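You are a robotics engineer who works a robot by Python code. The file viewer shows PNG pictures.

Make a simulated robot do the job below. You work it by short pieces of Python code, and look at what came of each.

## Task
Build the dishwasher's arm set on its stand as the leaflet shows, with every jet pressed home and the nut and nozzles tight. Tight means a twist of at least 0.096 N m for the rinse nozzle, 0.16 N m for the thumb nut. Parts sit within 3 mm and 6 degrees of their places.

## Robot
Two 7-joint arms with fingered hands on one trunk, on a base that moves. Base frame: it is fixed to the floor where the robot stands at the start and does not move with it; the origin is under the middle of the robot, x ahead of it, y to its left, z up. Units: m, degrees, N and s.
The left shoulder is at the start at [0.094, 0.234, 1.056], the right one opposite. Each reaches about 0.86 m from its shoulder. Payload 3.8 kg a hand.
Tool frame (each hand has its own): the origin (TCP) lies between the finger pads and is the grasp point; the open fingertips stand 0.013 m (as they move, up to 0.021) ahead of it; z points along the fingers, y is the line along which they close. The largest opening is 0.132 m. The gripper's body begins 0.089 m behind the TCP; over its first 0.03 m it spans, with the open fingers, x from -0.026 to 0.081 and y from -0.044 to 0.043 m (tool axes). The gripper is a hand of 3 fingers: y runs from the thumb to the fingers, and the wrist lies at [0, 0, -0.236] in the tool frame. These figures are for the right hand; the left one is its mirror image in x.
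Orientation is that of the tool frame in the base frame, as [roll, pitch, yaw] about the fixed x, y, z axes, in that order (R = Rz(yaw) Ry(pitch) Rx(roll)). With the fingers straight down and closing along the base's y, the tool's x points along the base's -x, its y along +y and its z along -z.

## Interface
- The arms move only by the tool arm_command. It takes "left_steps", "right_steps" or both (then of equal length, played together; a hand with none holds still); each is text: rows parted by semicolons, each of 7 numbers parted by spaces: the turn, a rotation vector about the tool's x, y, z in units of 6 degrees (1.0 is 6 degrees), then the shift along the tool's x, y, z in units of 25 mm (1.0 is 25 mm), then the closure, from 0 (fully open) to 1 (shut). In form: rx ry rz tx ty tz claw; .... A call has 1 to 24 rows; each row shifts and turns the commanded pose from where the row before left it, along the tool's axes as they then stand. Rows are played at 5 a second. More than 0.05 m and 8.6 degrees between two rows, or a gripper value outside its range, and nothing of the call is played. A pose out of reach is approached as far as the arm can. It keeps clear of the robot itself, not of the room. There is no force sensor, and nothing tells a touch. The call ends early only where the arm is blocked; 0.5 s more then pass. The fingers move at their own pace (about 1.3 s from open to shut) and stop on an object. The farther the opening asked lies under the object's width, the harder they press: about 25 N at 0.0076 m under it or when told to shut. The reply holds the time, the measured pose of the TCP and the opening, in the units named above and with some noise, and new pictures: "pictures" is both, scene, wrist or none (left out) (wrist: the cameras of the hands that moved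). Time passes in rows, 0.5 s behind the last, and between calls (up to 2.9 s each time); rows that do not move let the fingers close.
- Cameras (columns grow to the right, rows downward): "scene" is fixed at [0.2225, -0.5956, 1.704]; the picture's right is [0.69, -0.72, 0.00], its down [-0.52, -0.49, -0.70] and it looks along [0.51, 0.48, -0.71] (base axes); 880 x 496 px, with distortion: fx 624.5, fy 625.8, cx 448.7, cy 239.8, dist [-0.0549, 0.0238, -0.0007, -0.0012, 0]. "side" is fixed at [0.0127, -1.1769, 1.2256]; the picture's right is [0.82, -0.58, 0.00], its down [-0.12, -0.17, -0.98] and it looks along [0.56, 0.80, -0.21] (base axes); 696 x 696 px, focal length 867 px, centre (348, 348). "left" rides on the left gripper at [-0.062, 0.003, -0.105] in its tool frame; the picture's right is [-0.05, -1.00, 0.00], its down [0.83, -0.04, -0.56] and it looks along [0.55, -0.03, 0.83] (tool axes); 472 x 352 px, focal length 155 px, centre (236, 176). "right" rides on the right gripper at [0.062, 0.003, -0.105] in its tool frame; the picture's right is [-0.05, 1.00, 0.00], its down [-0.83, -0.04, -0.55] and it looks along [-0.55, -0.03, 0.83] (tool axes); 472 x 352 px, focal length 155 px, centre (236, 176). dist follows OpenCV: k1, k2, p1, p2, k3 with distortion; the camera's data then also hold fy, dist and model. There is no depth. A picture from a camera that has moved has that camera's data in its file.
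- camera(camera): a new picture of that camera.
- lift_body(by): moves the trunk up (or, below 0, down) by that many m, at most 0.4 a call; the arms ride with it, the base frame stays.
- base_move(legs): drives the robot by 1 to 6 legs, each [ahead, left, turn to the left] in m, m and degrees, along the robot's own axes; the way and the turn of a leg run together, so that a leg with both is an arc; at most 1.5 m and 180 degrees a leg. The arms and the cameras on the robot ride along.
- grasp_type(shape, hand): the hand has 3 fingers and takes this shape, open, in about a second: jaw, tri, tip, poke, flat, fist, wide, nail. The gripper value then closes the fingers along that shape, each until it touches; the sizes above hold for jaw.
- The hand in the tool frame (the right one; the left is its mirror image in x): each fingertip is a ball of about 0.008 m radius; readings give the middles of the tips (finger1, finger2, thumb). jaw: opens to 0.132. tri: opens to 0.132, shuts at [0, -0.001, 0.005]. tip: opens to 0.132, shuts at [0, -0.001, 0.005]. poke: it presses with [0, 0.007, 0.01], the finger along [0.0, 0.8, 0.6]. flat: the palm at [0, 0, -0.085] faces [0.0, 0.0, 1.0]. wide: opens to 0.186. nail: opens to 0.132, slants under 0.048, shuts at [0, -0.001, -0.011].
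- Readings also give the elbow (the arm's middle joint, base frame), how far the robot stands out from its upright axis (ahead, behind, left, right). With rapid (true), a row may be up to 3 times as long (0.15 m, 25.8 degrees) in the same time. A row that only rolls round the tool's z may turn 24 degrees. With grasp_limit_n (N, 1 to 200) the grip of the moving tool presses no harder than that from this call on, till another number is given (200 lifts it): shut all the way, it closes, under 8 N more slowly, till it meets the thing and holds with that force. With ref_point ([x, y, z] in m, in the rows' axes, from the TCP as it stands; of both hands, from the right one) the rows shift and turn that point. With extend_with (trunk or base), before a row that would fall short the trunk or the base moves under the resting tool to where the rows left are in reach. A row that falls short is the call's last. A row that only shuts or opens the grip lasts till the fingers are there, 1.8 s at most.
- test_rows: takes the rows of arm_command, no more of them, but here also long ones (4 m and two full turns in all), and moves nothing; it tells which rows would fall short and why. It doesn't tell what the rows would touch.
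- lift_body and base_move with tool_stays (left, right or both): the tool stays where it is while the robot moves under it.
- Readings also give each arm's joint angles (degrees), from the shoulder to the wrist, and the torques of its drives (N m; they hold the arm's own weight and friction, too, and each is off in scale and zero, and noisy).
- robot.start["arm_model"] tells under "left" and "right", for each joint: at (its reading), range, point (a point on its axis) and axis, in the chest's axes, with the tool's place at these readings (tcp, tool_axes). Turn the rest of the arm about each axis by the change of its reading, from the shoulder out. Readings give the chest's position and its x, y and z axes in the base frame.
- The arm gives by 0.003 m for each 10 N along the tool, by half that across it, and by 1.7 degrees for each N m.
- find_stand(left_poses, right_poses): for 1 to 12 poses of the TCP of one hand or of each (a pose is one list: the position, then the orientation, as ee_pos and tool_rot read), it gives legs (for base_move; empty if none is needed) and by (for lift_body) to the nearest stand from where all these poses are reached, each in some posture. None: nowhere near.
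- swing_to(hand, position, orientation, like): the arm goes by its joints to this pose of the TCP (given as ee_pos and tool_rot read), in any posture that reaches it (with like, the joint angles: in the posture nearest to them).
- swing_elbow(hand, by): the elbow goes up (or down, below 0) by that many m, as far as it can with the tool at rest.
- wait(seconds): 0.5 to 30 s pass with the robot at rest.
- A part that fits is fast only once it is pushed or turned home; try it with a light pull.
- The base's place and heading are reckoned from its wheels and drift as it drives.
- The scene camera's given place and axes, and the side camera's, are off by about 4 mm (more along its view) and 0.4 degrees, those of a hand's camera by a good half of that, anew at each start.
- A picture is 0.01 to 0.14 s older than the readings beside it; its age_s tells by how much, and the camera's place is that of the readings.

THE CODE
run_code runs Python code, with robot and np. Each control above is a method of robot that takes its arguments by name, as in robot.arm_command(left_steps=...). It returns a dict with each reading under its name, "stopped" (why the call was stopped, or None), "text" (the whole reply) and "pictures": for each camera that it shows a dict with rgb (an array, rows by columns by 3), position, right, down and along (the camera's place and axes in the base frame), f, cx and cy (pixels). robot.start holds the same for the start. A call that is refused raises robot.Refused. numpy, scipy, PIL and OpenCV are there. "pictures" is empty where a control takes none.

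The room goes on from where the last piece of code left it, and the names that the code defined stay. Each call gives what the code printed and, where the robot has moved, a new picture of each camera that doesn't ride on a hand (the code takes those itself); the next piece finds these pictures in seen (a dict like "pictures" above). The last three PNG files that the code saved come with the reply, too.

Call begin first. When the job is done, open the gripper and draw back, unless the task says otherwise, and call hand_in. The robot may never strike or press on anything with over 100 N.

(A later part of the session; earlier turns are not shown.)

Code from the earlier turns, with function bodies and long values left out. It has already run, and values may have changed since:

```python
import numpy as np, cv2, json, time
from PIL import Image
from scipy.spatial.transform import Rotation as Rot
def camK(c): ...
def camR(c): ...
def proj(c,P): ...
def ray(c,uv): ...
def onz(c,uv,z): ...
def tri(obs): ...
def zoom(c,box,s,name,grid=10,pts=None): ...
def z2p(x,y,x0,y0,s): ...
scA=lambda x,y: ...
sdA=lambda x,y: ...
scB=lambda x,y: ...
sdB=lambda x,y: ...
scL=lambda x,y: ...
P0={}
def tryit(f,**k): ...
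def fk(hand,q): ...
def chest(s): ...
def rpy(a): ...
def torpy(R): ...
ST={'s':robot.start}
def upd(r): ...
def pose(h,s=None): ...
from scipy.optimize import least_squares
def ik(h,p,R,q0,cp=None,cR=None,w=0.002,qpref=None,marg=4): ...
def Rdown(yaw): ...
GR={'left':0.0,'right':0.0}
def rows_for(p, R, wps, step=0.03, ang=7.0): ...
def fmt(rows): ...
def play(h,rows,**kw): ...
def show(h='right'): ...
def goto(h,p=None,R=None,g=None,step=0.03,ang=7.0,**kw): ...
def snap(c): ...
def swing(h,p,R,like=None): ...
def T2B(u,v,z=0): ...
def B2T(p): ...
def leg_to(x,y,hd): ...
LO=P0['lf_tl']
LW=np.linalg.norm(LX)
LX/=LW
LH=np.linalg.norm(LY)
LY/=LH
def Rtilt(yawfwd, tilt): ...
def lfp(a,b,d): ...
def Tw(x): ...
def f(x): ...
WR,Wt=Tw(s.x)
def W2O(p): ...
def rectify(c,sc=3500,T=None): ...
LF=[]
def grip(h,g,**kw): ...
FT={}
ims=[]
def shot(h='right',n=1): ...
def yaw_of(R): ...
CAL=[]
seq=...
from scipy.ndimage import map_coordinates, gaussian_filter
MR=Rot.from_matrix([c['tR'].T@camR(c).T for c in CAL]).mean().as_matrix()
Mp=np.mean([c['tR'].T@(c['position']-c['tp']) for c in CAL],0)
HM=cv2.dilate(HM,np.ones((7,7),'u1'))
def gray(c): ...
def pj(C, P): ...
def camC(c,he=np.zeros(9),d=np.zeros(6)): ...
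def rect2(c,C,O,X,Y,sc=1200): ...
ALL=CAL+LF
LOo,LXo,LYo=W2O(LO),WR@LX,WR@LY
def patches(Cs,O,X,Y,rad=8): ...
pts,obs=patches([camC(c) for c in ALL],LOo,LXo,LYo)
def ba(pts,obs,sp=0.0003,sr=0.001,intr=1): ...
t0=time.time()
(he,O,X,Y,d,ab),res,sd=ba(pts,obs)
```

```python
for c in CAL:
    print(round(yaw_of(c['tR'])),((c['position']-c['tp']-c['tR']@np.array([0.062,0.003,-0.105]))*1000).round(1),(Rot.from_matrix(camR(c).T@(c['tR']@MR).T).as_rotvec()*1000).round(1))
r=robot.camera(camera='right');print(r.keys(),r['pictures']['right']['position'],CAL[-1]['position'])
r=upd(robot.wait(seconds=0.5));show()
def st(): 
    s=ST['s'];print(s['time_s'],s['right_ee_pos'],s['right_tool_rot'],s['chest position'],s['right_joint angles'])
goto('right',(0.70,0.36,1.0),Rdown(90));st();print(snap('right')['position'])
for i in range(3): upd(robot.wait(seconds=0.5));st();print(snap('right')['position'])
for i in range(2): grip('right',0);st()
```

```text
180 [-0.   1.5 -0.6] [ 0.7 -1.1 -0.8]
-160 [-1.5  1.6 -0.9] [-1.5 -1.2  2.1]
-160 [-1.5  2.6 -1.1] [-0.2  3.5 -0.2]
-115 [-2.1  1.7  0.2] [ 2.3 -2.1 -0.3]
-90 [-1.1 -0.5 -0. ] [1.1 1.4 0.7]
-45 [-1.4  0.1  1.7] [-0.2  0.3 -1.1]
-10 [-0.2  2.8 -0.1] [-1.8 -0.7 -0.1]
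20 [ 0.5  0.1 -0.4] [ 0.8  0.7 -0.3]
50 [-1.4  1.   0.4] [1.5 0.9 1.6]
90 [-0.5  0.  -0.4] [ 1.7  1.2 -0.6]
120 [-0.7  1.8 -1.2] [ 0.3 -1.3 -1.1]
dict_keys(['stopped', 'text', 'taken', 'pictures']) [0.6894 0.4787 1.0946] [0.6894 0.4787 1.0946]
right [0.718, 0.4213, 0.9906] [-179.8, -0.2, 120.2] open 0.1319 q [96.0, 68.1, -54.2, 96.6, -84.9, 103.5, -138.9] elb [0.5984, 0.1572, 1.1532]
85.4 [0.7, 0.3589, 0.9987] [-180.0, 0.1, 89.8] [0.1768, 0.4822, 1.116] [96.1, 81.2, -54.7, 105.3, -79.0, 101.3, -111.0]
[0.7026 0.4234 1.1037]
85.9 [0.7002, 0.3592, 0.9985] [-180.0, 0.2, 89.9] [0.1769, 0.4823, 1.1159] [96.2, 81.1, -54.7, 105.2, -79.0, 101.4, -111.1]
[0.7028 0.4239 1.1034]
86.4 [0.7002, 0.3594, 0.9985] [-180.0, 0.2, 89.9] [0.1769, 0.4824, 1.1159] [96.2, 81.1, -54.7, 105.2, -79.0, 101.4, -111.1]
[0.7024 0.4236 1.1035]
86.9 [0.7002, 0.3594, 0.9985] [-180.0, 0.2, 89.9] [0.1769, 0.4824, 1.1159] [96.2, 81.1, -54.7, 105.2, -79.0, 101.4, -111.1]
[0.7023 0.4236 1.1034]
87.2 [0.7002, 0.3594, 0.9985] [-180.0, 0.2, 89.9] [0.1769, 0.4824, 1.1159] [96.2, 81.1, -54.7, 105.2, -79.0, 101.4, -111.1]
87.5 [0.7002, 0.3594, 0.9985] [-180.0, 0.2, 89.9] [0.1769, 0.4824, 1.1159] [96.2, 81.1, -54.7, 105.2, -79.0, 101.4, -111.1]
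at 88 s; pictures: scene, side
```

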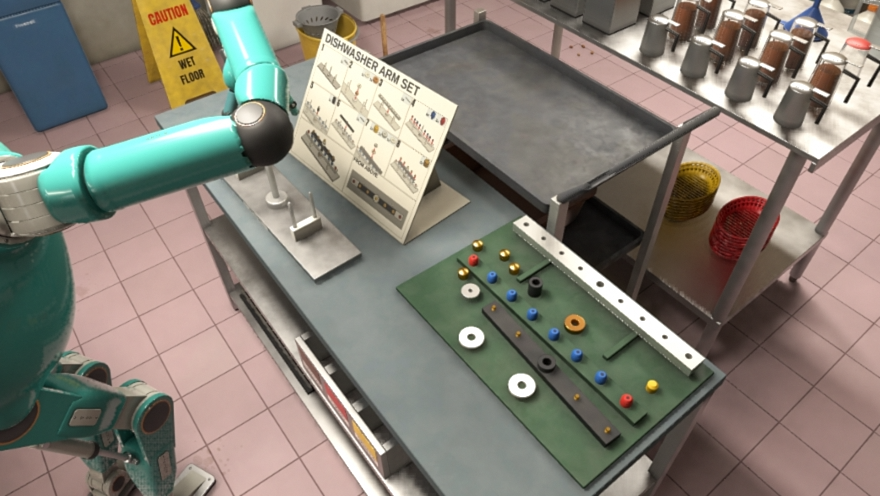

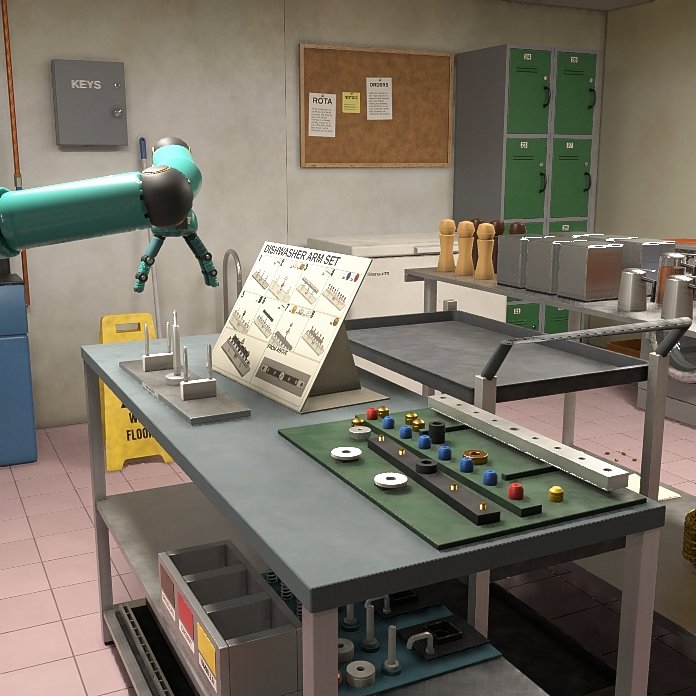

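```python
HE=he.copy();HE[6:]=0
# refit with exact intrinsics and looser pose priors, then build the mosaic
Cs=[camC(c,he,d[i]) for i,c in enumerate(ALL)]
pts,obs=patches(Cs,O,X,Y,rad=4)
(he,O,X,Y,d,ab),res,sd=ba(pts,obs,sp=0.0006,sr=0.0015,intr=0.3);print(he,sd,res.std(),len(obs))
HE=he.copy();LPl=(O,X,Y)
Cs=[camC(c,he,d[i]) for i,c in enumerate(ALL)]
def hp(g): g=np.log(np.maximum(g,10));return gaussian_filter(g,1.0)-gaussian_filter(g,5)
num=0;den=0
for c,C in zip(ALL,Cs):
    g,m,uv=rect2(c,C,O,X,Y)
    J=np.minimum(np.linalg.norm(np.gradient(uv,axis=0),axis=2),np.linalg.norm(np.gradient(uv,axis=1),axis=2))
    w=cv2.erode(m.astype('u1'),np.ones((15,15),'u1'))*np.clip(J,0,1.2)**4
    num=num+w*hp(g);den=den+w
MOS=(num/(den+1e-9)).astype('f4')
mk=np.zeros(MOS.shape,'u1');mk[20:-18,20:-20]=1
MP=cv2.goodFeaturesToTrack(MOS,150,0.03,14,mask=mk,blockSize=11).reshape(-1,2).astype(int);print(len(MP))
def subpk(N):
    j,k=np.unravel_index(N.argmax(),N.shape)
    if min(j,k)<1 or j>=N.shape[0]-1 or k>=N.shape[1]-1: return None
    n=N[j-1:j+2,k-1:k+2];o=(n[2,2]+n[0,0]-n[0,2]-n[2,0])/4
    Hs=np.array([[n[1,0]+n[1,2]-2*n[1,1],o],[o,n[0,1]+n[2,1]-2*n[1,1]]])
    if abs(np.linalg.det(Hs))<1e-9: return None
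    dd=-np.linalg.solve(Hs,[(n[1,2]-n[1,0])/2,(n[2,1]-n[0,1])/2])
    if abs(dd).max()>1: return None
    return k+dd[0],j+dd[1],N.max()
def leaf_obs(c,C,rad,thr=0.8,h=11):
    O,X,Y=LPl;a,b=np.meshgrid(np.arange(-40,MOS.shape[1]+40)/1200,np.arange(-40,MOS.shape[0]+40)/1200)
    uv,z=pj(C,O+a[...,None]*X+b[...,None]*Y);uv=uv.astype('f4')
    g=hp(cv2.remap(gray(c),uv[...,0],uv[...,1],cv2.INTER_CUBIC,borderMode=cv2.BORDER_REPLICATE))
    rgb=c['rgb'].astype(int);ok=((rgb[...,0]>rgb[...,1]-12)).astype('u1')
    m=cv2.remap(ok,uv[...,0],uv[...,1],cv2.INTER_NEAREST)&(z>0.03)
    Pw=[];U=[]
    for x,y in MP:
        H=h+rad;xx=x+40;yy=y+40
        if m[yy-h-2:yy+h+3,xx-h-2:xx+h+3].mean()<0.93: continue
        s=subpk(cv2.matchTemplate(g[yy-H:yy+H+1,xx-H:xx+H+1],MOS[y-h:y+h+1,x-h:x+h+1],cv2.TM_CCOEFF_NORMED))
        if s is None or s[2]<thr: continue
        Pw.append(O+x/1200*X+y/1200*Y);U.append(pj(C,O+(x+s[0]-rad)/1200*X+(y+s[1]-rad)/1200*Y)[0])
    return np.array(Pw).reshape(-1,3),np.array(U).reshape(-1,2)
def Cmod(C,d): return (C[0]+d[:3],C[1]@Rot.from_rotvec(-d[3:]).as_matrix())+tuple(C[2:])
def pnp(c,C0,rad=6,sp=0.001,sr=0.002):
    C=C0
    for r_ in(rad,3):
        Pw,U=leaf_obs(c,C,r_)
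        if len(Pw)<3: return C0,0,None
        s=least_squares(lambda d:np.r_[(pj(Cmod(C0,d),Pw)[0]-U).ravel()/0.12,d[:3]/sp,d[3:]/sr],np.zeros(6),loss='soft_l1',x_scale=0.001)
        C=Cmod(C0,s.x)
    return C,len(Pw),np.median(abs(s.fun[:-6]))*0.12
# camera in the tool frame
Mp0=np.array([0.0622,0.0032,-0.1048]);MR0=MR.copy()
def mount():
    return Mp0+MR0@HE[:3],MR0@Rot.from_rotvec(HE[3:6]).as_matrix().T
TMp,TMR=mount();print(TMp,TMR)
def C2T(C):
    R=C[1].T@TMR.T;return C[0]-R@TMp,R
def T2C(p,R): return (p+R@TMp,(R@TMR).T,155.2+HE[6],235.5+HE[7],175.5+HE[8])
def tilt(R): return np.array([np.degrees(R[0,2]),np.degrees(R[1,2]),yaw_of(R)])
for y in(50,10,-30,-70,-110,-150,-180): pass
goto('right',(0.70,0.36,1.0),Rdown(-20));goto('right',(0.70,0.36,1.0),Rdown(-120));goto('right',(0.72,0.36,0.99),Rdown(185))
def meas(tag=''):
    c=shot();C,n,e=pnp(c,camC(c,HE));p,R=C2T(C)
    print(tag,(p*1000).round(2),tilt(R).round(2),n,e and round(e,3),'read-cam',((c['tp']-p)*1000).round(1));return c,C
meas('start');meas('again')
def rel(h,dp,**kw):
    p,R=pose(h);return play(h,rows_for(p,R,[(p+np.array(dp),R,GR[h])]),**kw)
for dp in[(0,0,0),(0.0003,0,0),(0.0003,0,0),(0.0003,0,0),(-0.0009,0,0),(0,0.0005,0),(0,0.0005,0),(0,-0.001,0),(0,0,0.03),(0,0,-0.03),(0,-0.1,0),(0,0.1,0),(0,0,0)]:
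    rel('right',dp);meas(str(dp))
```

```text
[ 0.0002 -0.      0.0004 -0.0003 -0.0005 -0.0007  0.2603 -0.1373  0.0423] [0.0004 0.0009 0.0011 0.001  0.0016 0.0016 0.1898 0.1731 0.1583] 0.19892344438957726 459
142
[ 0.062   0.0034 -0.1044] [[-0.0523 -0.8306 -0.5544]
 [ 0.9986 -0.0436 -0.029 ]
 [-0.0001 -0.5552  0.8317]]
start [718.69 362.97 989.46] [  -0.14    0.06 -174.92] 79 0.063 read-cam [ 1.  -3.4  0.3]
again [718.69 362.97 989.46] [  -0.14    0.06 -174.92] 79 0.065 read-cam [ 1.  -3.4  0.3]
(0, 0, 0) [719.25 363.06 989.57] [  -0.17    0.05 -174.79] 78 0.057 read-cam [ 1.  -3.4  1.6]
(0.0003, 0, 0) [719.03 363.15 989.5 ] [  -0.12    0.05 -174.74] 79 0.059 read-cam [ 1.  -3.4  1.8]
(0.0003, 0, 0) [719.   363.18 989.51] [  -0.12    0.05 -174.72] 79 0.054 read-cam [ 1.  -3.4  1.8]
(0.0003, 0, 0) [719.75 363.86 989.53] [  -0.14    0.06 -174.73] 79 0.065 read-cam [ 2.1 -4.6  2.2]
(-0.0009, 0, 0) [719.12 363.23 989.72] [  -0.14    0.06 -174.71] 78 0.062 read-cam [ 1.5 -3.   0.5]
(0, 0.0005, 0) [718.42 363.85 989.52] [  -0.16    0.04 -174.78] 79 0.066 read-cam [ 1.1 -3.7  1.9]
(0, 0.0005, 0) [718.41 363.96 989.67] [  -0.16    0.04 -174.75] 79 0.065 read-cam [ 1.1 -3.8  1.9]
(0, -0.001, 0) [718.49 364.   989.81] [  -0.19    0.05 -174.73] 78 0.065 read-cam [ 1.  -3.7  1.8]
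(0, 0, 0.03) [ 718.66  363.21 1020.53] [  -0.12    0.01 -174.74] 88 0.063 read-cam [ 0.5 -3.7  1.8]
(0, 0, -0.03) [718.78 363.82 989.82] [  -0.2     0.03 -174.73] 78 0.066 read-cam [ 1.1 -2.9  0.9]
(0, -0.1, 0) [717.55 261.7  989.94] [  -0.17    0.16 -174.65] 73 0.058 read-cam [ 1.4 -0.6  0.4]
(0, 0.1, 0) [718.28 364.   990.2 ] [  -0.18   -0.07 -174.83] 79 0.069 read-cam [ 0.5 -2.8  0.1]
(0, 0, 0) [718.13 363.83 990.13] [  -0.16    0.02 -174.77] 79 0.065 read-cam [ 0.7 -2.6 -0. ]
at 104 s; pictures: scene, side
```

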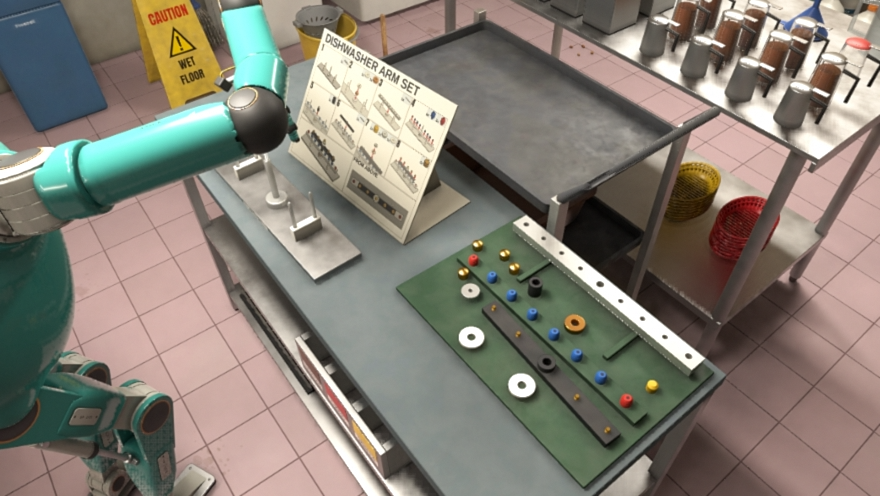

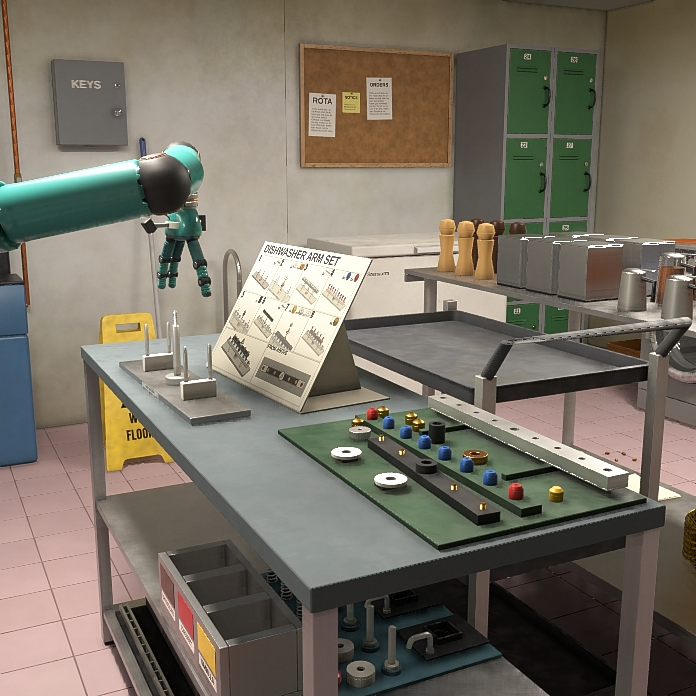

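```python
def gn(f,x,eps,it=10,nrob=0,k=2.0,verbose=False):
    x=np.array(x,float);eps=np.broadcast_to(eps,x.shape)
    for i in range(it):
        r=f(x);J=np.stack([(f(x+np.eye(len(x))[j]*eps[j])-r)/eps[j] for j in range(len(x))],1)
        w=np.ones(len(r));w[:nrob]=1/(1+(r[:nrob]/k)**2) if i>0 else 1
        A=J.T@(J*w[:,None]);dx=-np.linalg.solve(A+1e-12*np.diag(np.diag(A))+1e-12*np.eye(len(x)),J.T@(w*r));x=x+dx
        if verbose: print(i,(w*r*r).sum())
        if i>1 and np.abs(dx/eps).max()<0.5: break
    return x,f(x),np.linalg.inv(A+1e-12*np.eye(len(x)))
def ba(pts,obs,sp=0.0005,sr=0.0012,intr=0.3):
    pi=np.array([o[0] for o in obs]);ci=np.array([o[1] for o in obs]);U=np.array([o[2] for o in obs]);n=len(ALL)
    def un(x): 
        Rr=Rot.from_rotvec(x[9]*LXo+x[10]*LYo).as_matrix();return x[:9],LOo+x[11]*np.cross(LYo,LXo),Rr@LXo,Rr@LYo,x[12:12+6*n].reshape(n,6),x[12+6*n:].reshape(-1,2)
    def f(x):
        he,O,X,Y,d,ab=un(x);Pw=O+ab[:,:1]*X+ab[:,1:]*Y;r=np.zeros_like(U)
        for i in range(n):
            k=ci==i;r[k]=pj(camC(ALL[i],he,d[i]),Pw[pi[k]])[0]-U[k]
        return np.r_[r.ravel()/0.08,(d[:,:3]/sp).ravel(),(d[:,3:]/sr).ravel(),he[6:]/intr,he[:3]/0.003,he[3:6]/0.006]
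    x,r,cov=gn(f,np.r_[np.zeros(12+6*n),pts.ravel()],1e-6,8,2*len(obs))
    return un(x),r[:2*len(obs)]*0.08,np.sqrt(np.diag(cov))[:9]
(he,O,X,Y,d,ab),res,sd=ba(pts,obs);print(he,sd,res.std(),np.median(abs(res)));print((d*1000).round(1))
```

```text
[ 0.0013  0.001   0.0017 -0.0024 -0.0016 -0.0006 -0.1643  0.0389 -0.0429] [0.0002 0.0006 0.0007 0.0005 0.0009 0.0009 0.0776 0.0744 0.0597] 0.04853171981720492 0.024382053670535697
[[ 0.1 -0.5 -0.7 -0.7 -0.7 -0. ]
 [-0.1  0.8 -0.3  0.9  0.6 -0.9]
 [ 0.4  0.1 -0.8  1.2  0.5 -0.3]
 [-0.2 -0.5 -0.1 -1.8  0.9 -0.2]
 [ 0.1  0.1  0.8  0.7 -1.  -0.3]
 [-0.2 -0.1  0.6 -0.7 -0.8  0.9]
 [ 0.   0.   0.   0.   0.   0. ]
 [-0.5 -0.1  0.1  0.  -0.5  0.8]
 [ 1.1  0.1  0.7 -1.5  0.9 -1.9]
 [-0.4 -0.5 -0.6  1.2  0.1  1.4]
 [ 0.5  0.5  0.2 -0.2  0.3  1. ]
 [-0.2 -0.   0.1 -0.2 -0.2  0.2]
 [-0.8  0.3  0.4  0.3 -1.  -0.4]
 [ 0.3 -0.2 -0.3  0.6  0.1 -1.6]
 [-0.1 -0.  -0.1 -0.1  0.6  1.4]]
at 104 s; pictures: none, as the robot has not moved
```

```python
def build_mos():
    global MOS,MP
    O,X,Y=LPl;num=0;den=0
    for c,C in zip(ALL,Cs):
        g,m,uv=rect2(c,C,O,X,Y)
        J=np.minimum(np.linalg.norm(np.gradient(uv,axis=0),axis=2),np.linalg.norm(np.gradient(uv,axis=1),axis=2))
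        w=cv2.erode(m.astype('u1'),np.ones((15,15),'u1'))*np.clip(J,0,1.2)**4
        num=num+w*hp(g);den=den+w
    MOS=(num/(den+1e-9)).astype('f4')
    mk=np.zeros(MOS.shape,'u1');mk[20:-18,20:-20]=1
    MP=cv2.goodFeaturesToTrack(MOS,150,0.03,14,mask=mk,blockSize=11).reshape(-1,2).astype(int)
HE=he.copy();LPl=(O,X,Y);Cs=[camC(c,he,d[i]) for i,c in enumerate(ALL)];build_mos();TMp,TMR=mount()
def pnp(c,C0,rad=6,sp=0.001,sr=0.002):
    C=C0
    for r_ in(rad,3):
        Pw,U=leaf_obs(c,C,r_)
        if len(Pw)<3: return C0,0,None
        x,r,cov=gn(lambda d:np.r_[(pj(Cmod(C0,d),Pw)[0]-U).ravel()/0.12,d[:3]/sp,d[3:]/sr],np.zeros(6),1e-6,6,2*len(U))
        C=Cmod(C0,x)
    return C,len(Pw),np.median(abs(r[:-6]))*0.12
LOG=[]
def meas(tag=''):
    c=shot();C,n,e=pnp(c,camC(c,HE));p,R=C2T(C);LOG.append(c)
    print(tag,(p*1000).round(2),tilt(R).round(2),n,e and round(e,3),'read-cam',((c['tp']-p)*1000).round(1),ST['s']['chest position']);return c,C
def relw(h,dps,**kw):
    p,R=pose(h);return play(h,rows_for(p,R,[(p+np.array(dp),R,GR[h]) for dp in dps]),**kw)
meas('start')
for dx,dy in[(0,0),(0,0),(0.0005,0),(0.0005,0),(-0.001,0),(0,0.0005),(0,0.0005),(0,-0.001),(0,0)]:
    relw('right',[(dx,dy,0.015),(dx,dy,0.015),(dx,dy,0.007),(dx,dy,0)]);meas(str((dx,dy)))
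for dz in(0.005,0.005,0.005,0.005,-0.005,-0.005,-0.005,-0.005):
    rel('right',(0,0,dz));meas('z%g'%dz)
```

```text
start [718.02 362.58 990.93] [  -0.09   -0.01 -174.67] 80 0.048 read-cam [ 0.8 -1.4 -0.8] [0.1757, 0.4814, 1.1216]
(0, 0) [718.12 362.38 990.56] [  -0.11   -0.02 -174.68] 79 0.041 read-cam [ 0.7 -1.6 -0.8] [0.1757, 0.4813, 1.1216]
(0, 0) [718.29 362.09 990.59] [  -0.11    0.03 -174.66] 79 0.048 read-cam [ 0.6 -1.7 -2. ] [0.1761, 0.4822, 1.1229]
(0.0005, 0) [718.65 362.02 990.74] [  -0.13    0.02 -174.65] 79 0.044 read-cam [ 0.6 -1.7 -2.1] [0.176, 0.4822, 1.1229]
(0.0005, 0) [719.17 362.45 990.5 ] [  -0.12    0.01 -174.65] 79 0.048 read-cam [ 1.5 -1.1  0.3] [0.176, 0.4822, 1.1229]
(-0.001, 0) [717.43 362.17 990.77] [  -0.11   -0.   -174.68] 80 0.041 read-cam [ 1.5 -1.3  0.7] [0.176, 0.4821, 1.1229]
(0, 0.0005) [718.19 362.5  990.64] [  -0.12   -0.02 -174.67] 79 0.046 read-cam [ 2.2 -2.6  0.5] [0.176, 0.4822, 1.1229]
(0, 0.0005) [718.27 363.35 990.05] [  -0.1    -0.03 -174.66] 79 0.047 read-cam [ 1.4 -2.1  2.4] [0.176, 0.4822, 1.1229]
(0, -0.001) [718.03 362.47 990.02] [  -0.17   -0.01 -174.67] 79 0.047 read-cam [ 1.5 -2.4 -0.1] [0.1756, 0.4814, 1.1242]
(0, 0) [718.23 362.58 990.49] [  -0.11    0.01 -174.67] 79 0.047 read-cam [ 1.8 -1.9 -0.3] [0.1756, 0.4814, 1.1242]
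z0.005 [717.99 362.41 995.77] [  -0.1     0.02 -174.63] 80 0.05 read-cam [ 2.  -1.5 -1.8] [0.1755, 0.4814, 1.1243]
z0.005 [ 718.19  362.55 1001.08] [  -0.01    0.07 -174.62] 81 0.05 read-cam [ 0.3 -1.7 -0.1] [0.1755, 0.4814, 1.1243]
z0.005 [ 718.04  362.27 1005.81] [  -0.06   -0.   -174.63] 82 0.045 read-cam [ 2.1 -1.3 -0.4] [0.1755, 0.4814, 1.1242]
z0.005 [ 718.05  362.03 1010.96] [  -0.07    0.04 -174.63] 82 0.044 read-cam [ 1.  -1.2  0.2] [0.1756, 0.4814, 1.1242]
z-0.005 [ 718.19  362.18 1005.75] [  -0.06    0.   -174.63] 82 0.051 read-cam [ 0.7 -1.3 -1.3] [0.1757, 0.4814, 1.1242]
z-0.005 [ 718.24  362.22 1000.71] [  -0.12    0.03 -174.66] 82 0.048 read-cam [ 1.1 -2.   0.1] [0.1757, 0.4814, 1.1242]
z-0.005 [718.03 361.95 995.43] [  -0.14   -0.01 -174.66] 80 0.05 read-cam [ 0.9 -1.5  1.1] [0.1757, 0.4813, 1.1242]
z-0.005 [718.06 362.09 991.43] [  -0.09    0.02 -174.64] 80 0.046 read-cam [ 1.7 -0.7 -0.3] [0.1757, 0.4814, 1.1242]
at 119 s; pictures: scene, side
```

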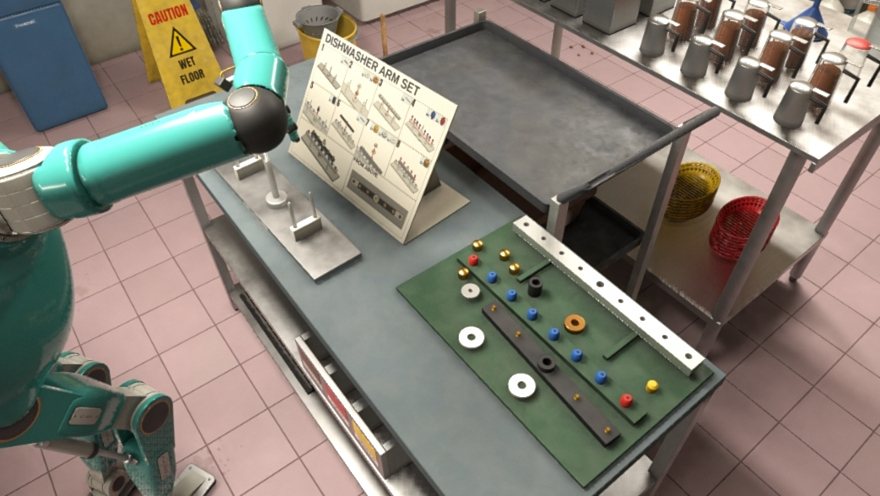

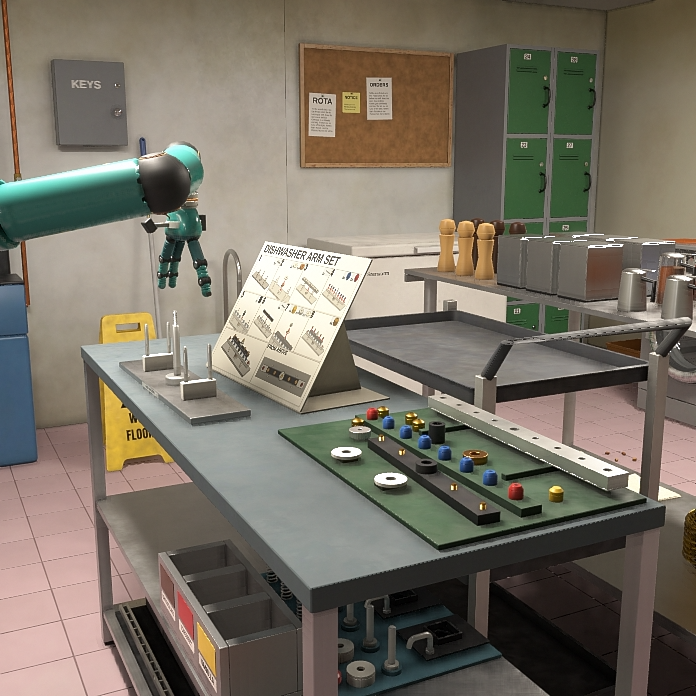

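```python
c,C=meas();CMD={'right':C2T(C),'left':pose('left')}
def mv(wps,h='right',step=0.03,ang=7.0,**kw):
    # wps: list of (p,R,g[,n]) with None = keep
    p,R=CMD[h];g=GR[h];W=[]
    for w in wps:
        w=list(w)+[None]*(3-len(w))
        p=p if w[0] is None else np.array(w[0],float);R=R if w[1] is None else w[1];g=g if w[2] is None else w[2]
        W.append((p,R,g)+tuple(w[3:]))
    r=play(h,rows_for(*CMD[h],W,step,ang),**kw)
    CMD[h]=(p,R)
    if r['stopped']: print('!! commanded pose uncertain')
    return r
def go(p=None,R=None,g=None,**kw): return mv([(p,R,g)],**kw)
def look(rad=6,sp=0.001,sr=0.003,n=1):
    c=shot(n=n);C,n,e=pnp(c,T2C(*CMD['right']),rad,sp,sr);c['C']=C;c['n']=n;c['cmd']=CMD['right'];c['T']=C2T(C);return c
def rep(c,tag=''):
    p,R=c['T'];print(tag,(p*1000).round(2),tilt(R).round(2),'n',c['n'],'cam-cmd',((p-c['cmd'][0])*1000).round(2),np.degrees(Rot.from_matrix(R@c['cmd'][1].T).as_rotvec()).round(2))
CAL2=[]
pc=np.array([0.715,0.35,0.975])
def Rxy(ax,ay,yaw): return Rot.from_rotvec(np.radians([ax,ay,0])).as_matrix()@Rdown(yaw)
for R in[Rdown(175),Rxy(0,-22,180),Rxy(18,0,185),Rxy(-18,0,195),Rdown(205),Rdown(235),Rdown(265),Rxy(0,-20,270),Rdown(295),Rdown(320),Rdown(400),Rdown(430),Rxy(0,-20,450),Rdown(460),Rdown(490)]:
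    go(pc,R);c=look(sp=0.003,sr=0.006);rep(c);CAL2.append(c)
show()
```

```text
[718.06 362.08 991.44] [  -0.09    0.02 -174.64] 80 0.044 read-cam [ 1.7 -0.7 -0.3] [0.1757, 0.4814, 1.1242]
 [714.86 349.92 975.26] [  0.02   0.04 174.72] n 66 cam-cmd [-0.14 -0.08  0.26] [ 0.04 -0.02 -0.28]
 [714.64 350.58 974.48] [ 21.29  -0.16 179.58] n 102 cam-cmd [-0.36  0.58 -0.52] [-0.01  0.18 -0.42]
 [715.2  350.16 974.71] [   0.06   17.86 -175.5 ] n 64 cam-cmd [ 0.2   0.16 -0.29] [ 0.16  0.01 -0.25]
 [714.63 349.94 974.38] [  -0.18  -17.69 -165.98] n 89 cam-cmd [-0.37 -0.06 -0.62] [ 0.02  0.09 -0.28]
 [714.76 349.5  974.52] [  -0.07   -0.02 -155.42] n 73 cam-cmd [-0.24 -0.5  -0.48] [-0.02  0.07 -0.42]
 [714.35 349.52 974.65] [  -0.21    0.02 -125.1 ] n 58 cam-cmd [-0.65 -0.48 -0.35] [ 0.02  0.21 -0.1 ]
 [714.36 349.43 974.93] [ -0.3   -0.01 -95.09] n 45 cam-cmd [-0.64 -0.57 -0.07] [-0.01  0.3  -0.09]
 [714.32 349.48 974.38] [ 19.41  -0.05 -90.18] n 66 cam-cmd [-0.68 -0.52 -0.62] [ 0.01  0.19 -0.18]
 [714.27 349.25 974.47] [ -0.02   0.05 -65.25] n 34 cam-cmd [-0.73 -0.75 -0.53] [ 0.05  0.02 -0.25]
 [714.62 349.16 974.35] [ -0.05  -0.08 -40.22] n 25 cam-cmd [-0.38 -0.84 -0.65] [-0.08  0.05 -0.22]
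 [715.54 349.89 973.88] [-0.13 -0.22 39.97] n 40 cam-cmd [ 0.54 -0.11 -1.12] [-0.22  0.13 -0.03]
 [715.2  349.69 974.34] [ 0.01 -0.2  69.58] n 40 cam-cmd [ 0.2  -0.31 -0.66] [-0.2  -0.01 -0.42]
 [714.77 349.47 974.47] [19.62 -0.39 89.67] n 84 cam-cmd [-0.23 -0.53 -0.53] [-0.29 -0.03 -0.33]
 [715.14 350.2  973.94] [-0.44  0.1  99.73] n 64 cam-cmd [ 0.14  0.2  -1.06] [ 0.1   0.44 -0.27]
 [715.27 349.86 974.06] [ -0.3   -0.04 129.91] n 70 cam-cmd [ 0.27 -0.14 -0.94] [-0.04  0.3  -0.09]
right [0.7167, 0.3483, 0.9739] [-179.5, -0.2, 130.1] open 0.1319 q [94.1, 81.4, -59.8, 102.6, -80.9, 96.3, -155.6] elb [0.561, 0.0941, 1.1754]
at 139 s; pictures: scene, side
```

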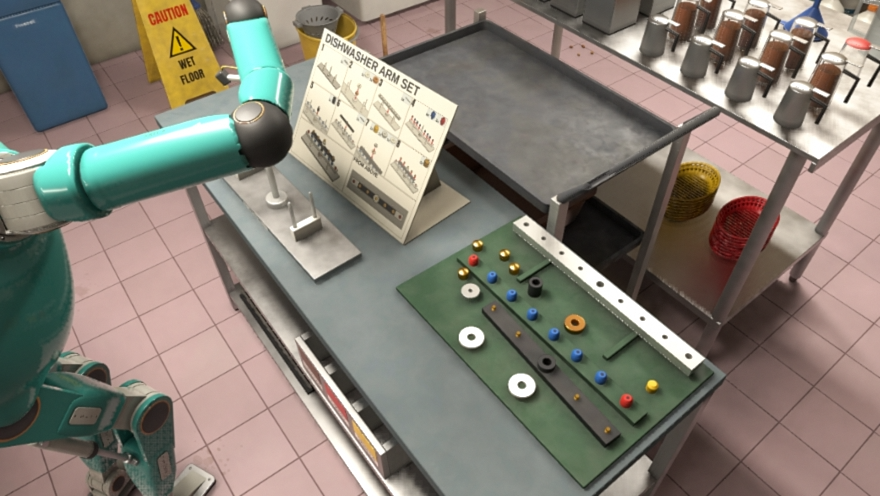

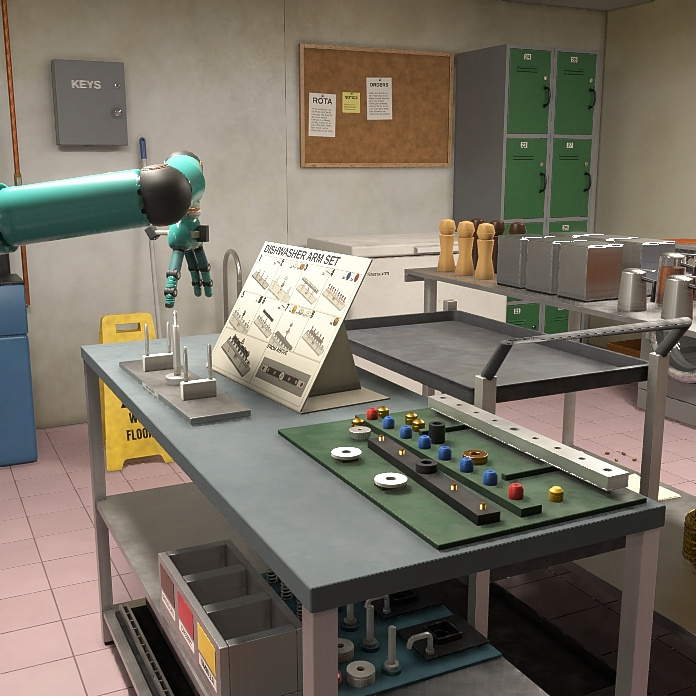

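```python
def f(x):
    r=[]
    for c in CAL2:
        p,R=c['T'];p2=p+R@x[:3];R2=R@Rot.from_rotvec(x[3:6]).as_matrix()
        r+=list((p2-c['cmd'][0]-x[6:9])/0.0003)+list((Rot.from_matrix(R2@c['cmd'][1].T).as_rotvec()-x[9:12])/0.002)
    return np.r_[r,x[:3]/0.0008,x[3:6]/0.001]
x,r,cov=gn(f,np.zeros(12),1e-6);print(x*1000,np.sqrt(np.diag(cov))*1000,r.std())
dR=Rot.from_rotvec(x[3:6]).as_matrix();TMp=dR.T@(TMp-x[:3]);TMR=dR.T@TMR;print(TMp,TMR)
p,R=CMD['right'];CMD['right']=(p+x[6:9],Rot.from_rotvec(x[9:12]).as_matrix()@R)
PS={k:W2O(v) for k,v in P0.items()}
def crop(c,P,half=40,s=6,pts=None,C=None,off=(0,0)):
    C=C or c['C'];u,v=pj(C,np.array(P))[0]+np.array(off);x0=int(round(u-half));y0=int(round(v-half))
    im=cv2.warpAffine(c['rgb'],np.array([[s,0,-s*x0+(s-1)/2],[0,s,-s*y0+(s-1)/2]],float),(2*half*s,2*half*s),flags=cv2.INTER_CUBIC)
    if pts is not None:
        for a,b in pj(C,np.array(pts))[0].reshape(-1,2):
            if abs(a)<2000 and abs(b)<2000: cv2.circle(im,(int(round((s*(a-x0)+(s-1)/2)*4)),int(round((s*(b-y0)+(s-1)/2)*4))),4,(255,0,255),-1,cv2.LINE_AA,2)
    return im
def tile(ims,n,name):
    ims=list(ims)
    while len(ims)%n: ims.append(np.zeros_like(ims[0]))
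    Image.fromarray(np.vstack([np.hstack(ims[i:i+n]) for i in range(0,len(ims),n)])).save(name)
sp=PS['spin_top']
tile([crop(c,sp-[0,0,0.05],45,5,[PS['spin_top'],PS['spin_sh'],PS['spin_base']]) for c in [CAL2[i] for i in(0,1,2,3,5,6,8,9,10,11,13)]+[dict(CAL[2],C=Cs[2])]],4,'a.png')
```

```text
[-0.1466 -0.3911  0.2673  0.4756  0.5094  0.4164 -0.1287 -0.3608 -0.8043 -0.6556  2.3624 -4.66  ] [0.08   0.08   0.3737 0.4726 0.4724 0.9425 0.0843 0.0804 0.3746 0.5358 0.5316 1.0588] 0.9730981658267264
[ 0.0606  0.0047 -0.1042] [[-0.0512 -0.8315 -0.5532]
 [ 0.9987 -0.0435 -0.0271]
 [-0.0015 -0.5538  0.8326]]
at 139 s; pictures: a.png
```

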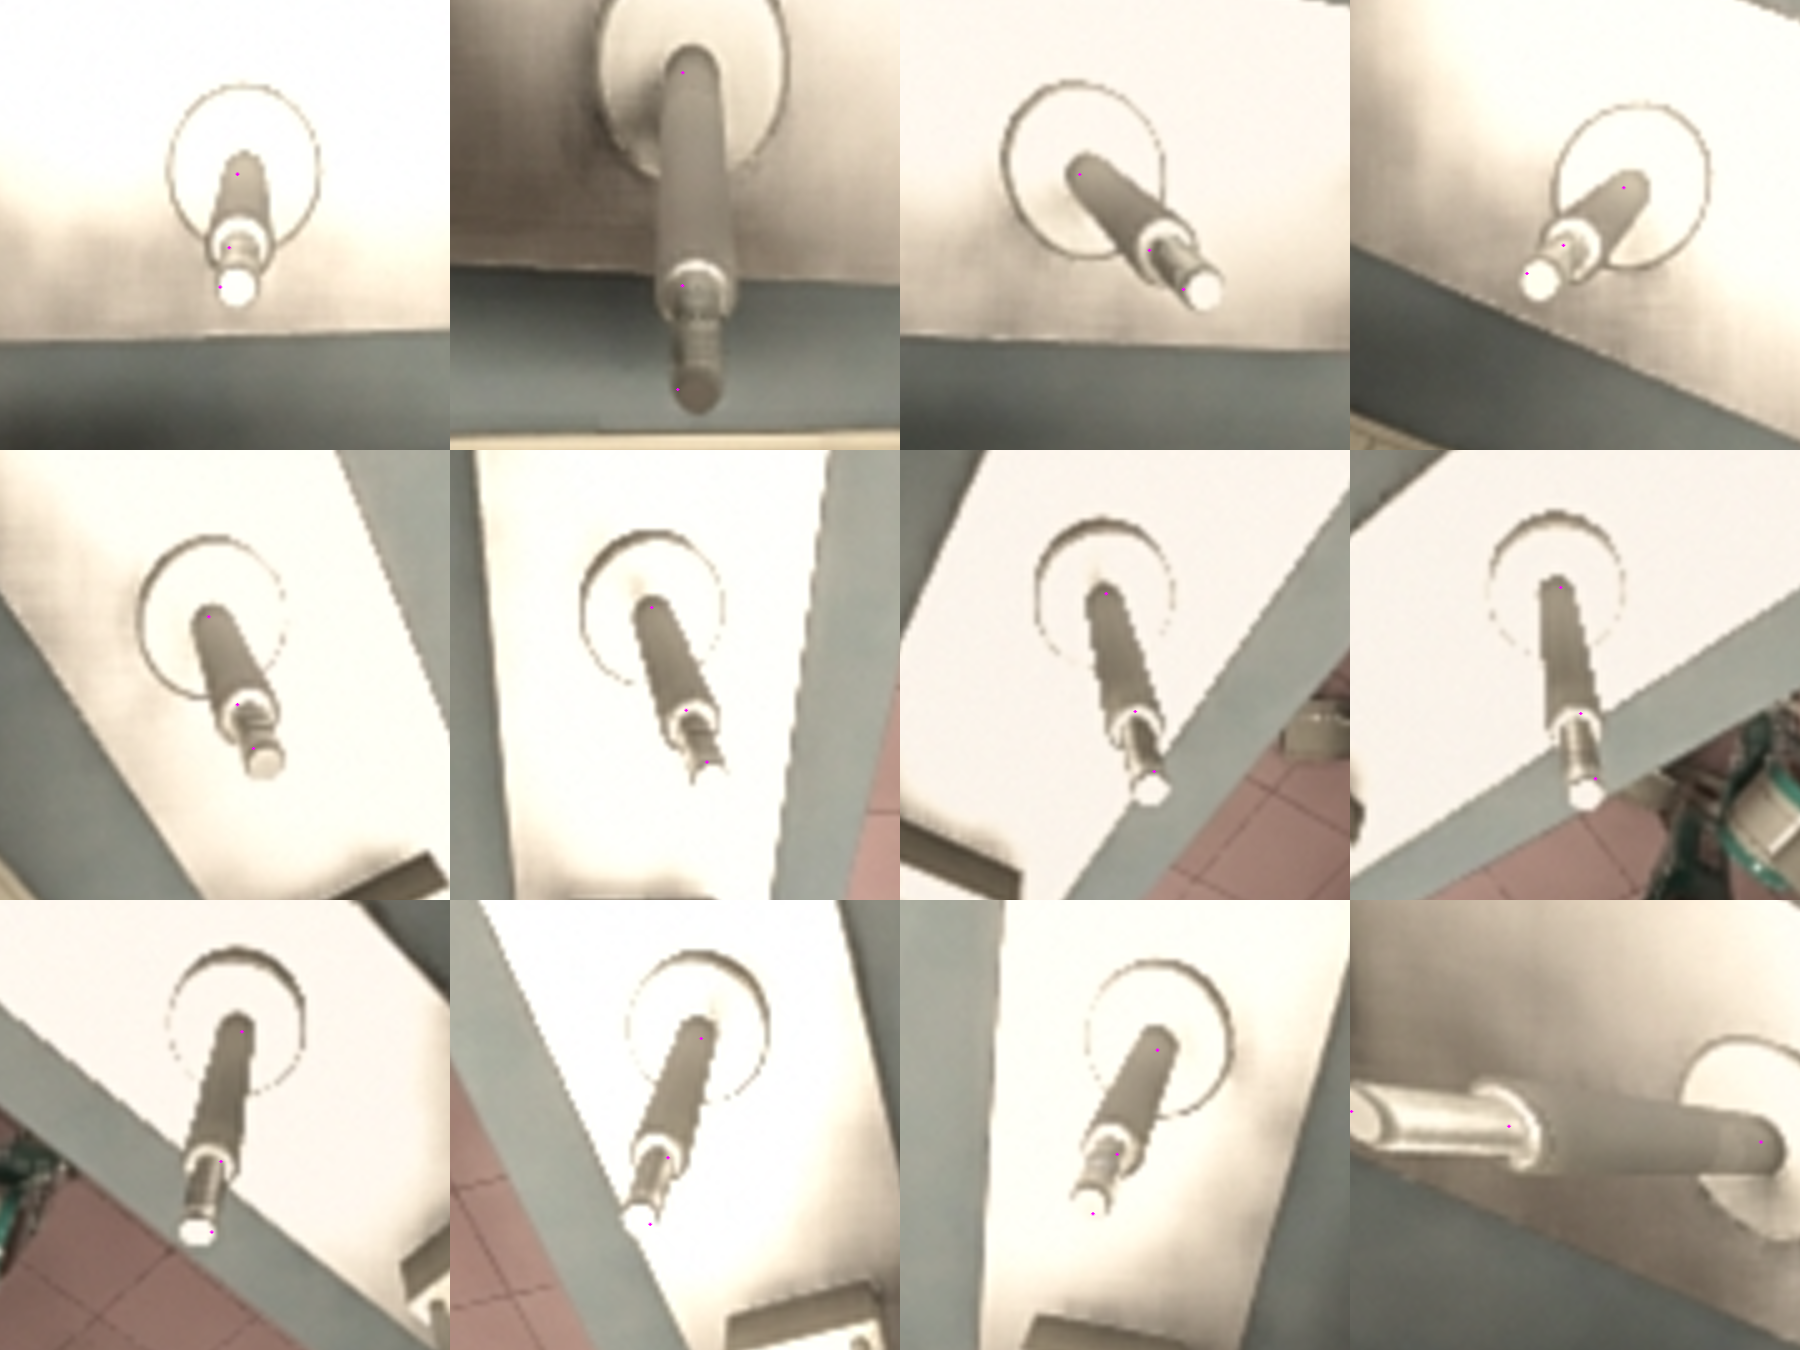

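```python
def unit(v): v=np.asarray(v,float);return v/np.linalg.norm(v,axis=-1,keepdims=True)
def basis(ax):
    ax=unit(ax);e1=unit(np.cross([0,1.,0],ax));return e1,np.cross(ax,e1),ax
def circ(c0,r,ax=(0,0,1),n=24,C=None,arc=None,lim=80):
    e1,e2,ax=basis(ax);c0=np.asarray(c0,float)
    if arc is None: a=np.arange(n)*2*np.pi/n
    else:
        v=C[0]-c0;a0=np.arctan2(v@e2,v@e1)+(np.pi if arc=='far' else 0);a=a0+np.radians(np.linspace(-lim,lim,n))
    return c0+r*(np.cos(a)[:,None]*e1+np.sin(a)[:,None]*e2),-np.sin(a)[:,None]*e1+np.cos(a)[:,None]*e2
def seg(a,b,n=10,m=0.06):
    a=np.asarray(a,float);b=np.asarray(b,float);t=np.linspace(m,1-m,n)[:,None];return a+t*(b-a),np.tile(unit(b-a),(n,1))
def sil(C,a,b,r,n=8,m=0.1):
    a=np.asarray(a,float);b=np.asarray(b,float);ax=unit(b-a);v=C[0]-a;v=v-ax*(v@ax);d=np.linalg.norm(v);v=v/d;w=np.cross(ax,v);k=min(r/d,0.99)
    o1=r*(k*v+np.sqrt(1-k*k)*w);o2=r*(k*v-np.sqrt(1-k*k)*w)
    return cat([seg(a+o1,b+o1,n,m),seg(b+o2,a+o2,n,m)])
def cat(L): return np.vstack([a for a,b in L]),np.vstack([b for a,b in L])
def handmask(c):
    if 'hm' not in c:
        r,g,b=[c['rgb'][...,i].astype('f4') for i in range(3)]
        m=((r<0.72*g)&(b>0.78*g)&(b<1.12*g)).astype('u1');m=cv2.morphologyEx(m,cv2.MORPH_OPEN,np.ones((2,2),'u1'))
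        c['hm']=cv2.dilate(m,np.ones((5,5),'u1'))
    return c['hm']
def edge_meas(c,C,P,T,rng=2.5,thr=8,mask=True,img=None):
    uv,z=pj(C,P);t=unit(pj(C,P+T*1e-4)[0]-uv);nn=np.stack([t[:,1],-t[:,0]],1)
    ss=np.arange(-rng-0.5,rng+0.51,0.25);Q=(uv[:,None]+ss[None,:,None]*nn[:,None])
    I=c['rgb'].astype('f4') if img is None else img
    if I.ndim==2: I=I[...,None]
    pr=0
    for o in(-0.6,0,0.6):
        q=np.clip(Q+o*t[:,None],-10,2000)
        pr=pr+np.stack([map_coordinates(I[...,k],[q[...,1],q[...,0]],order=1,mode='nearest') for k in range(I.shape[2])],-1)/3
    G=np.sqrt(((pr[:,4:]-pr[:,:-4])**2).mean(-1));s2=ss[2:-2]
    from scipy.ndimage import gaussian_filter1d
    G=gaussian_filter1d(G,1.2,axis=1,mode='nearest')
    pk=np.zeros_like(G,bool);pk[:,1:-1]=(G[:,1:-1]>=G[:,2:])&(G[:,1:-1]>G[:,:-2])
    sc=G*pk*np.exp(-0.5*(s2/rng)**2*2);j=np.clip(sc.argmax(1),1,len(s2)-2);i=np.arange(len(j))
    a,b,d=G[i,j-1],G[i,j],G[i,j+1];off=s2[j]+0.25*np.clip(0.5*(a-d)/(a-2*b+d-1e-9),-1,1)
    H,W=I.shape[:2];ok=(sc.max(1)>0)&(b>thr)&(z>0.02)&(uv[:,0]>3)&(uv[:,0]<W-4)&(uv[:,1]>3)&(uv[:,1]<H-4)
    if mask: ok&=handmask(c)[np.clip(uv[:,1].round().astype(int),0,H-1),np.clip(uv[:,0].round().astype(int),0,W-1)]==0
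    return uv+off[:,None]*nn,nn,ok
def efit(model,x0,sig,views,rngs=(4,2.5,1.5),thr=8,s=0.2,mask=True):
    x0=np.array(x0,float);sig=np.array(sig,float);x=x0.copy()
    for rng in rngs:
        M=[edge_meas(c,c['C'],*model(x,c['C']),rng,thr,mask) for c in views];n=sum(m[2].sum() for m in M)
        def f(x):
            return np.concatenate([(((pj(c['C'],model(x,c['C'])[0])[0]-m[0])*m[1]).sum(1))[m[2]]/s for c,m in zip(views,M)]+[(x-x0)/sig])
        x,r,cov=gn(f,x,1e-6,5,n,k=max(1.5,rng*0.8))
    return x,np.sqrt(np.diag(cov)),(int(n),round(float(np.median(abs(r[:n]))*s),3) if n else None)
V=CAL2+[dict(c,C=Cs[i]) for i,c in enumerate(CAL) if i!=6]
def spin_model(x,C):
    ax=unit([x[2],x[3],1]);b=np.array([x[0],x[1],0.90]);at=lambda z:b+ax*(z-0.90)
    return cat([sil(C,at(0.83),at(0.905),x[4],12),circ(at(x[5]),x[6],ax,16),circ(at(x[7]),x[8],ax,20),sil(C,at(0.922),at(0.94),x[9],5)])
x,sd,q=efit(spin_model,[sp[0],sp[1]+0.002,0,0,0.0065,0.944,0.0035,0.8143,0.022,0.004],[.003,.003,.01,.01,.002,.003,.002,.003,.003,.001],V);print(x*1000,sd*1000,q);xs=x
def plate_model(x,C):
    a=x[3];e=np.array([-np.sin(a),np.cos(a),0]);w=np.array([np.cos(a),np.sin(a),0]);c0=np.array([x[0],x[1],x[2]])
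    ax=np.array([x[6],x[7],1]);e[2]=-(e@ax);w[2]=-(w@ax)
    k=[c0+i*x[4]*e+j*x[5]*w for i,j in((-1,-1),(-1,1),(1,1),(1,-1))]
    return cat([seg(k[i],k[(i+1)%4],n) for i,n in enumerate((10,30,10,30))])
xp,sd,q=efit(plate_model,[x[0],x[1],0.798,np.radians(-7),0.24,0.055,0,0],[.003,.003,.003,.02,.003,.003,.01,.01],V);print(xp*1000,sd*1000,q,np.degrees(xp[3]))
tile([crop(c,sp-[0,0,0.05],45,5,spin_model(xs,c['C'])[0]) for c in [V[i] for i in(0,1,2,3,5,6,8,17)]],4,'a.png')
tile([crop(c,sp-[0,0,0.1],200,2,plate_model(xp,c['C'])[0]) for c in [V[i] for i in(0,13)]],2,'b.png')
```

```text
[688.7366 352.007    0.4068  -0.6926   6.5952 946.9407   3.0026 816.4708  21.8951   3.7598] [0.0094 0.0105 0.1941 0.2068 0.0121 0.0322 0.0119 0.1087 0.0178 0.0171] (1525, 0.175)
[ 688.7517  352.0609  803.3565 -113.2678  238.72     53.8888   -1.5053    3.027 ] [0.0167 0.0711 0.07   0.1005 0.0618 0.0159 1.0749 0.3718] (1418, 0.166) -6.489766339291004
at 139 s; pictures: a.png, b.png
```

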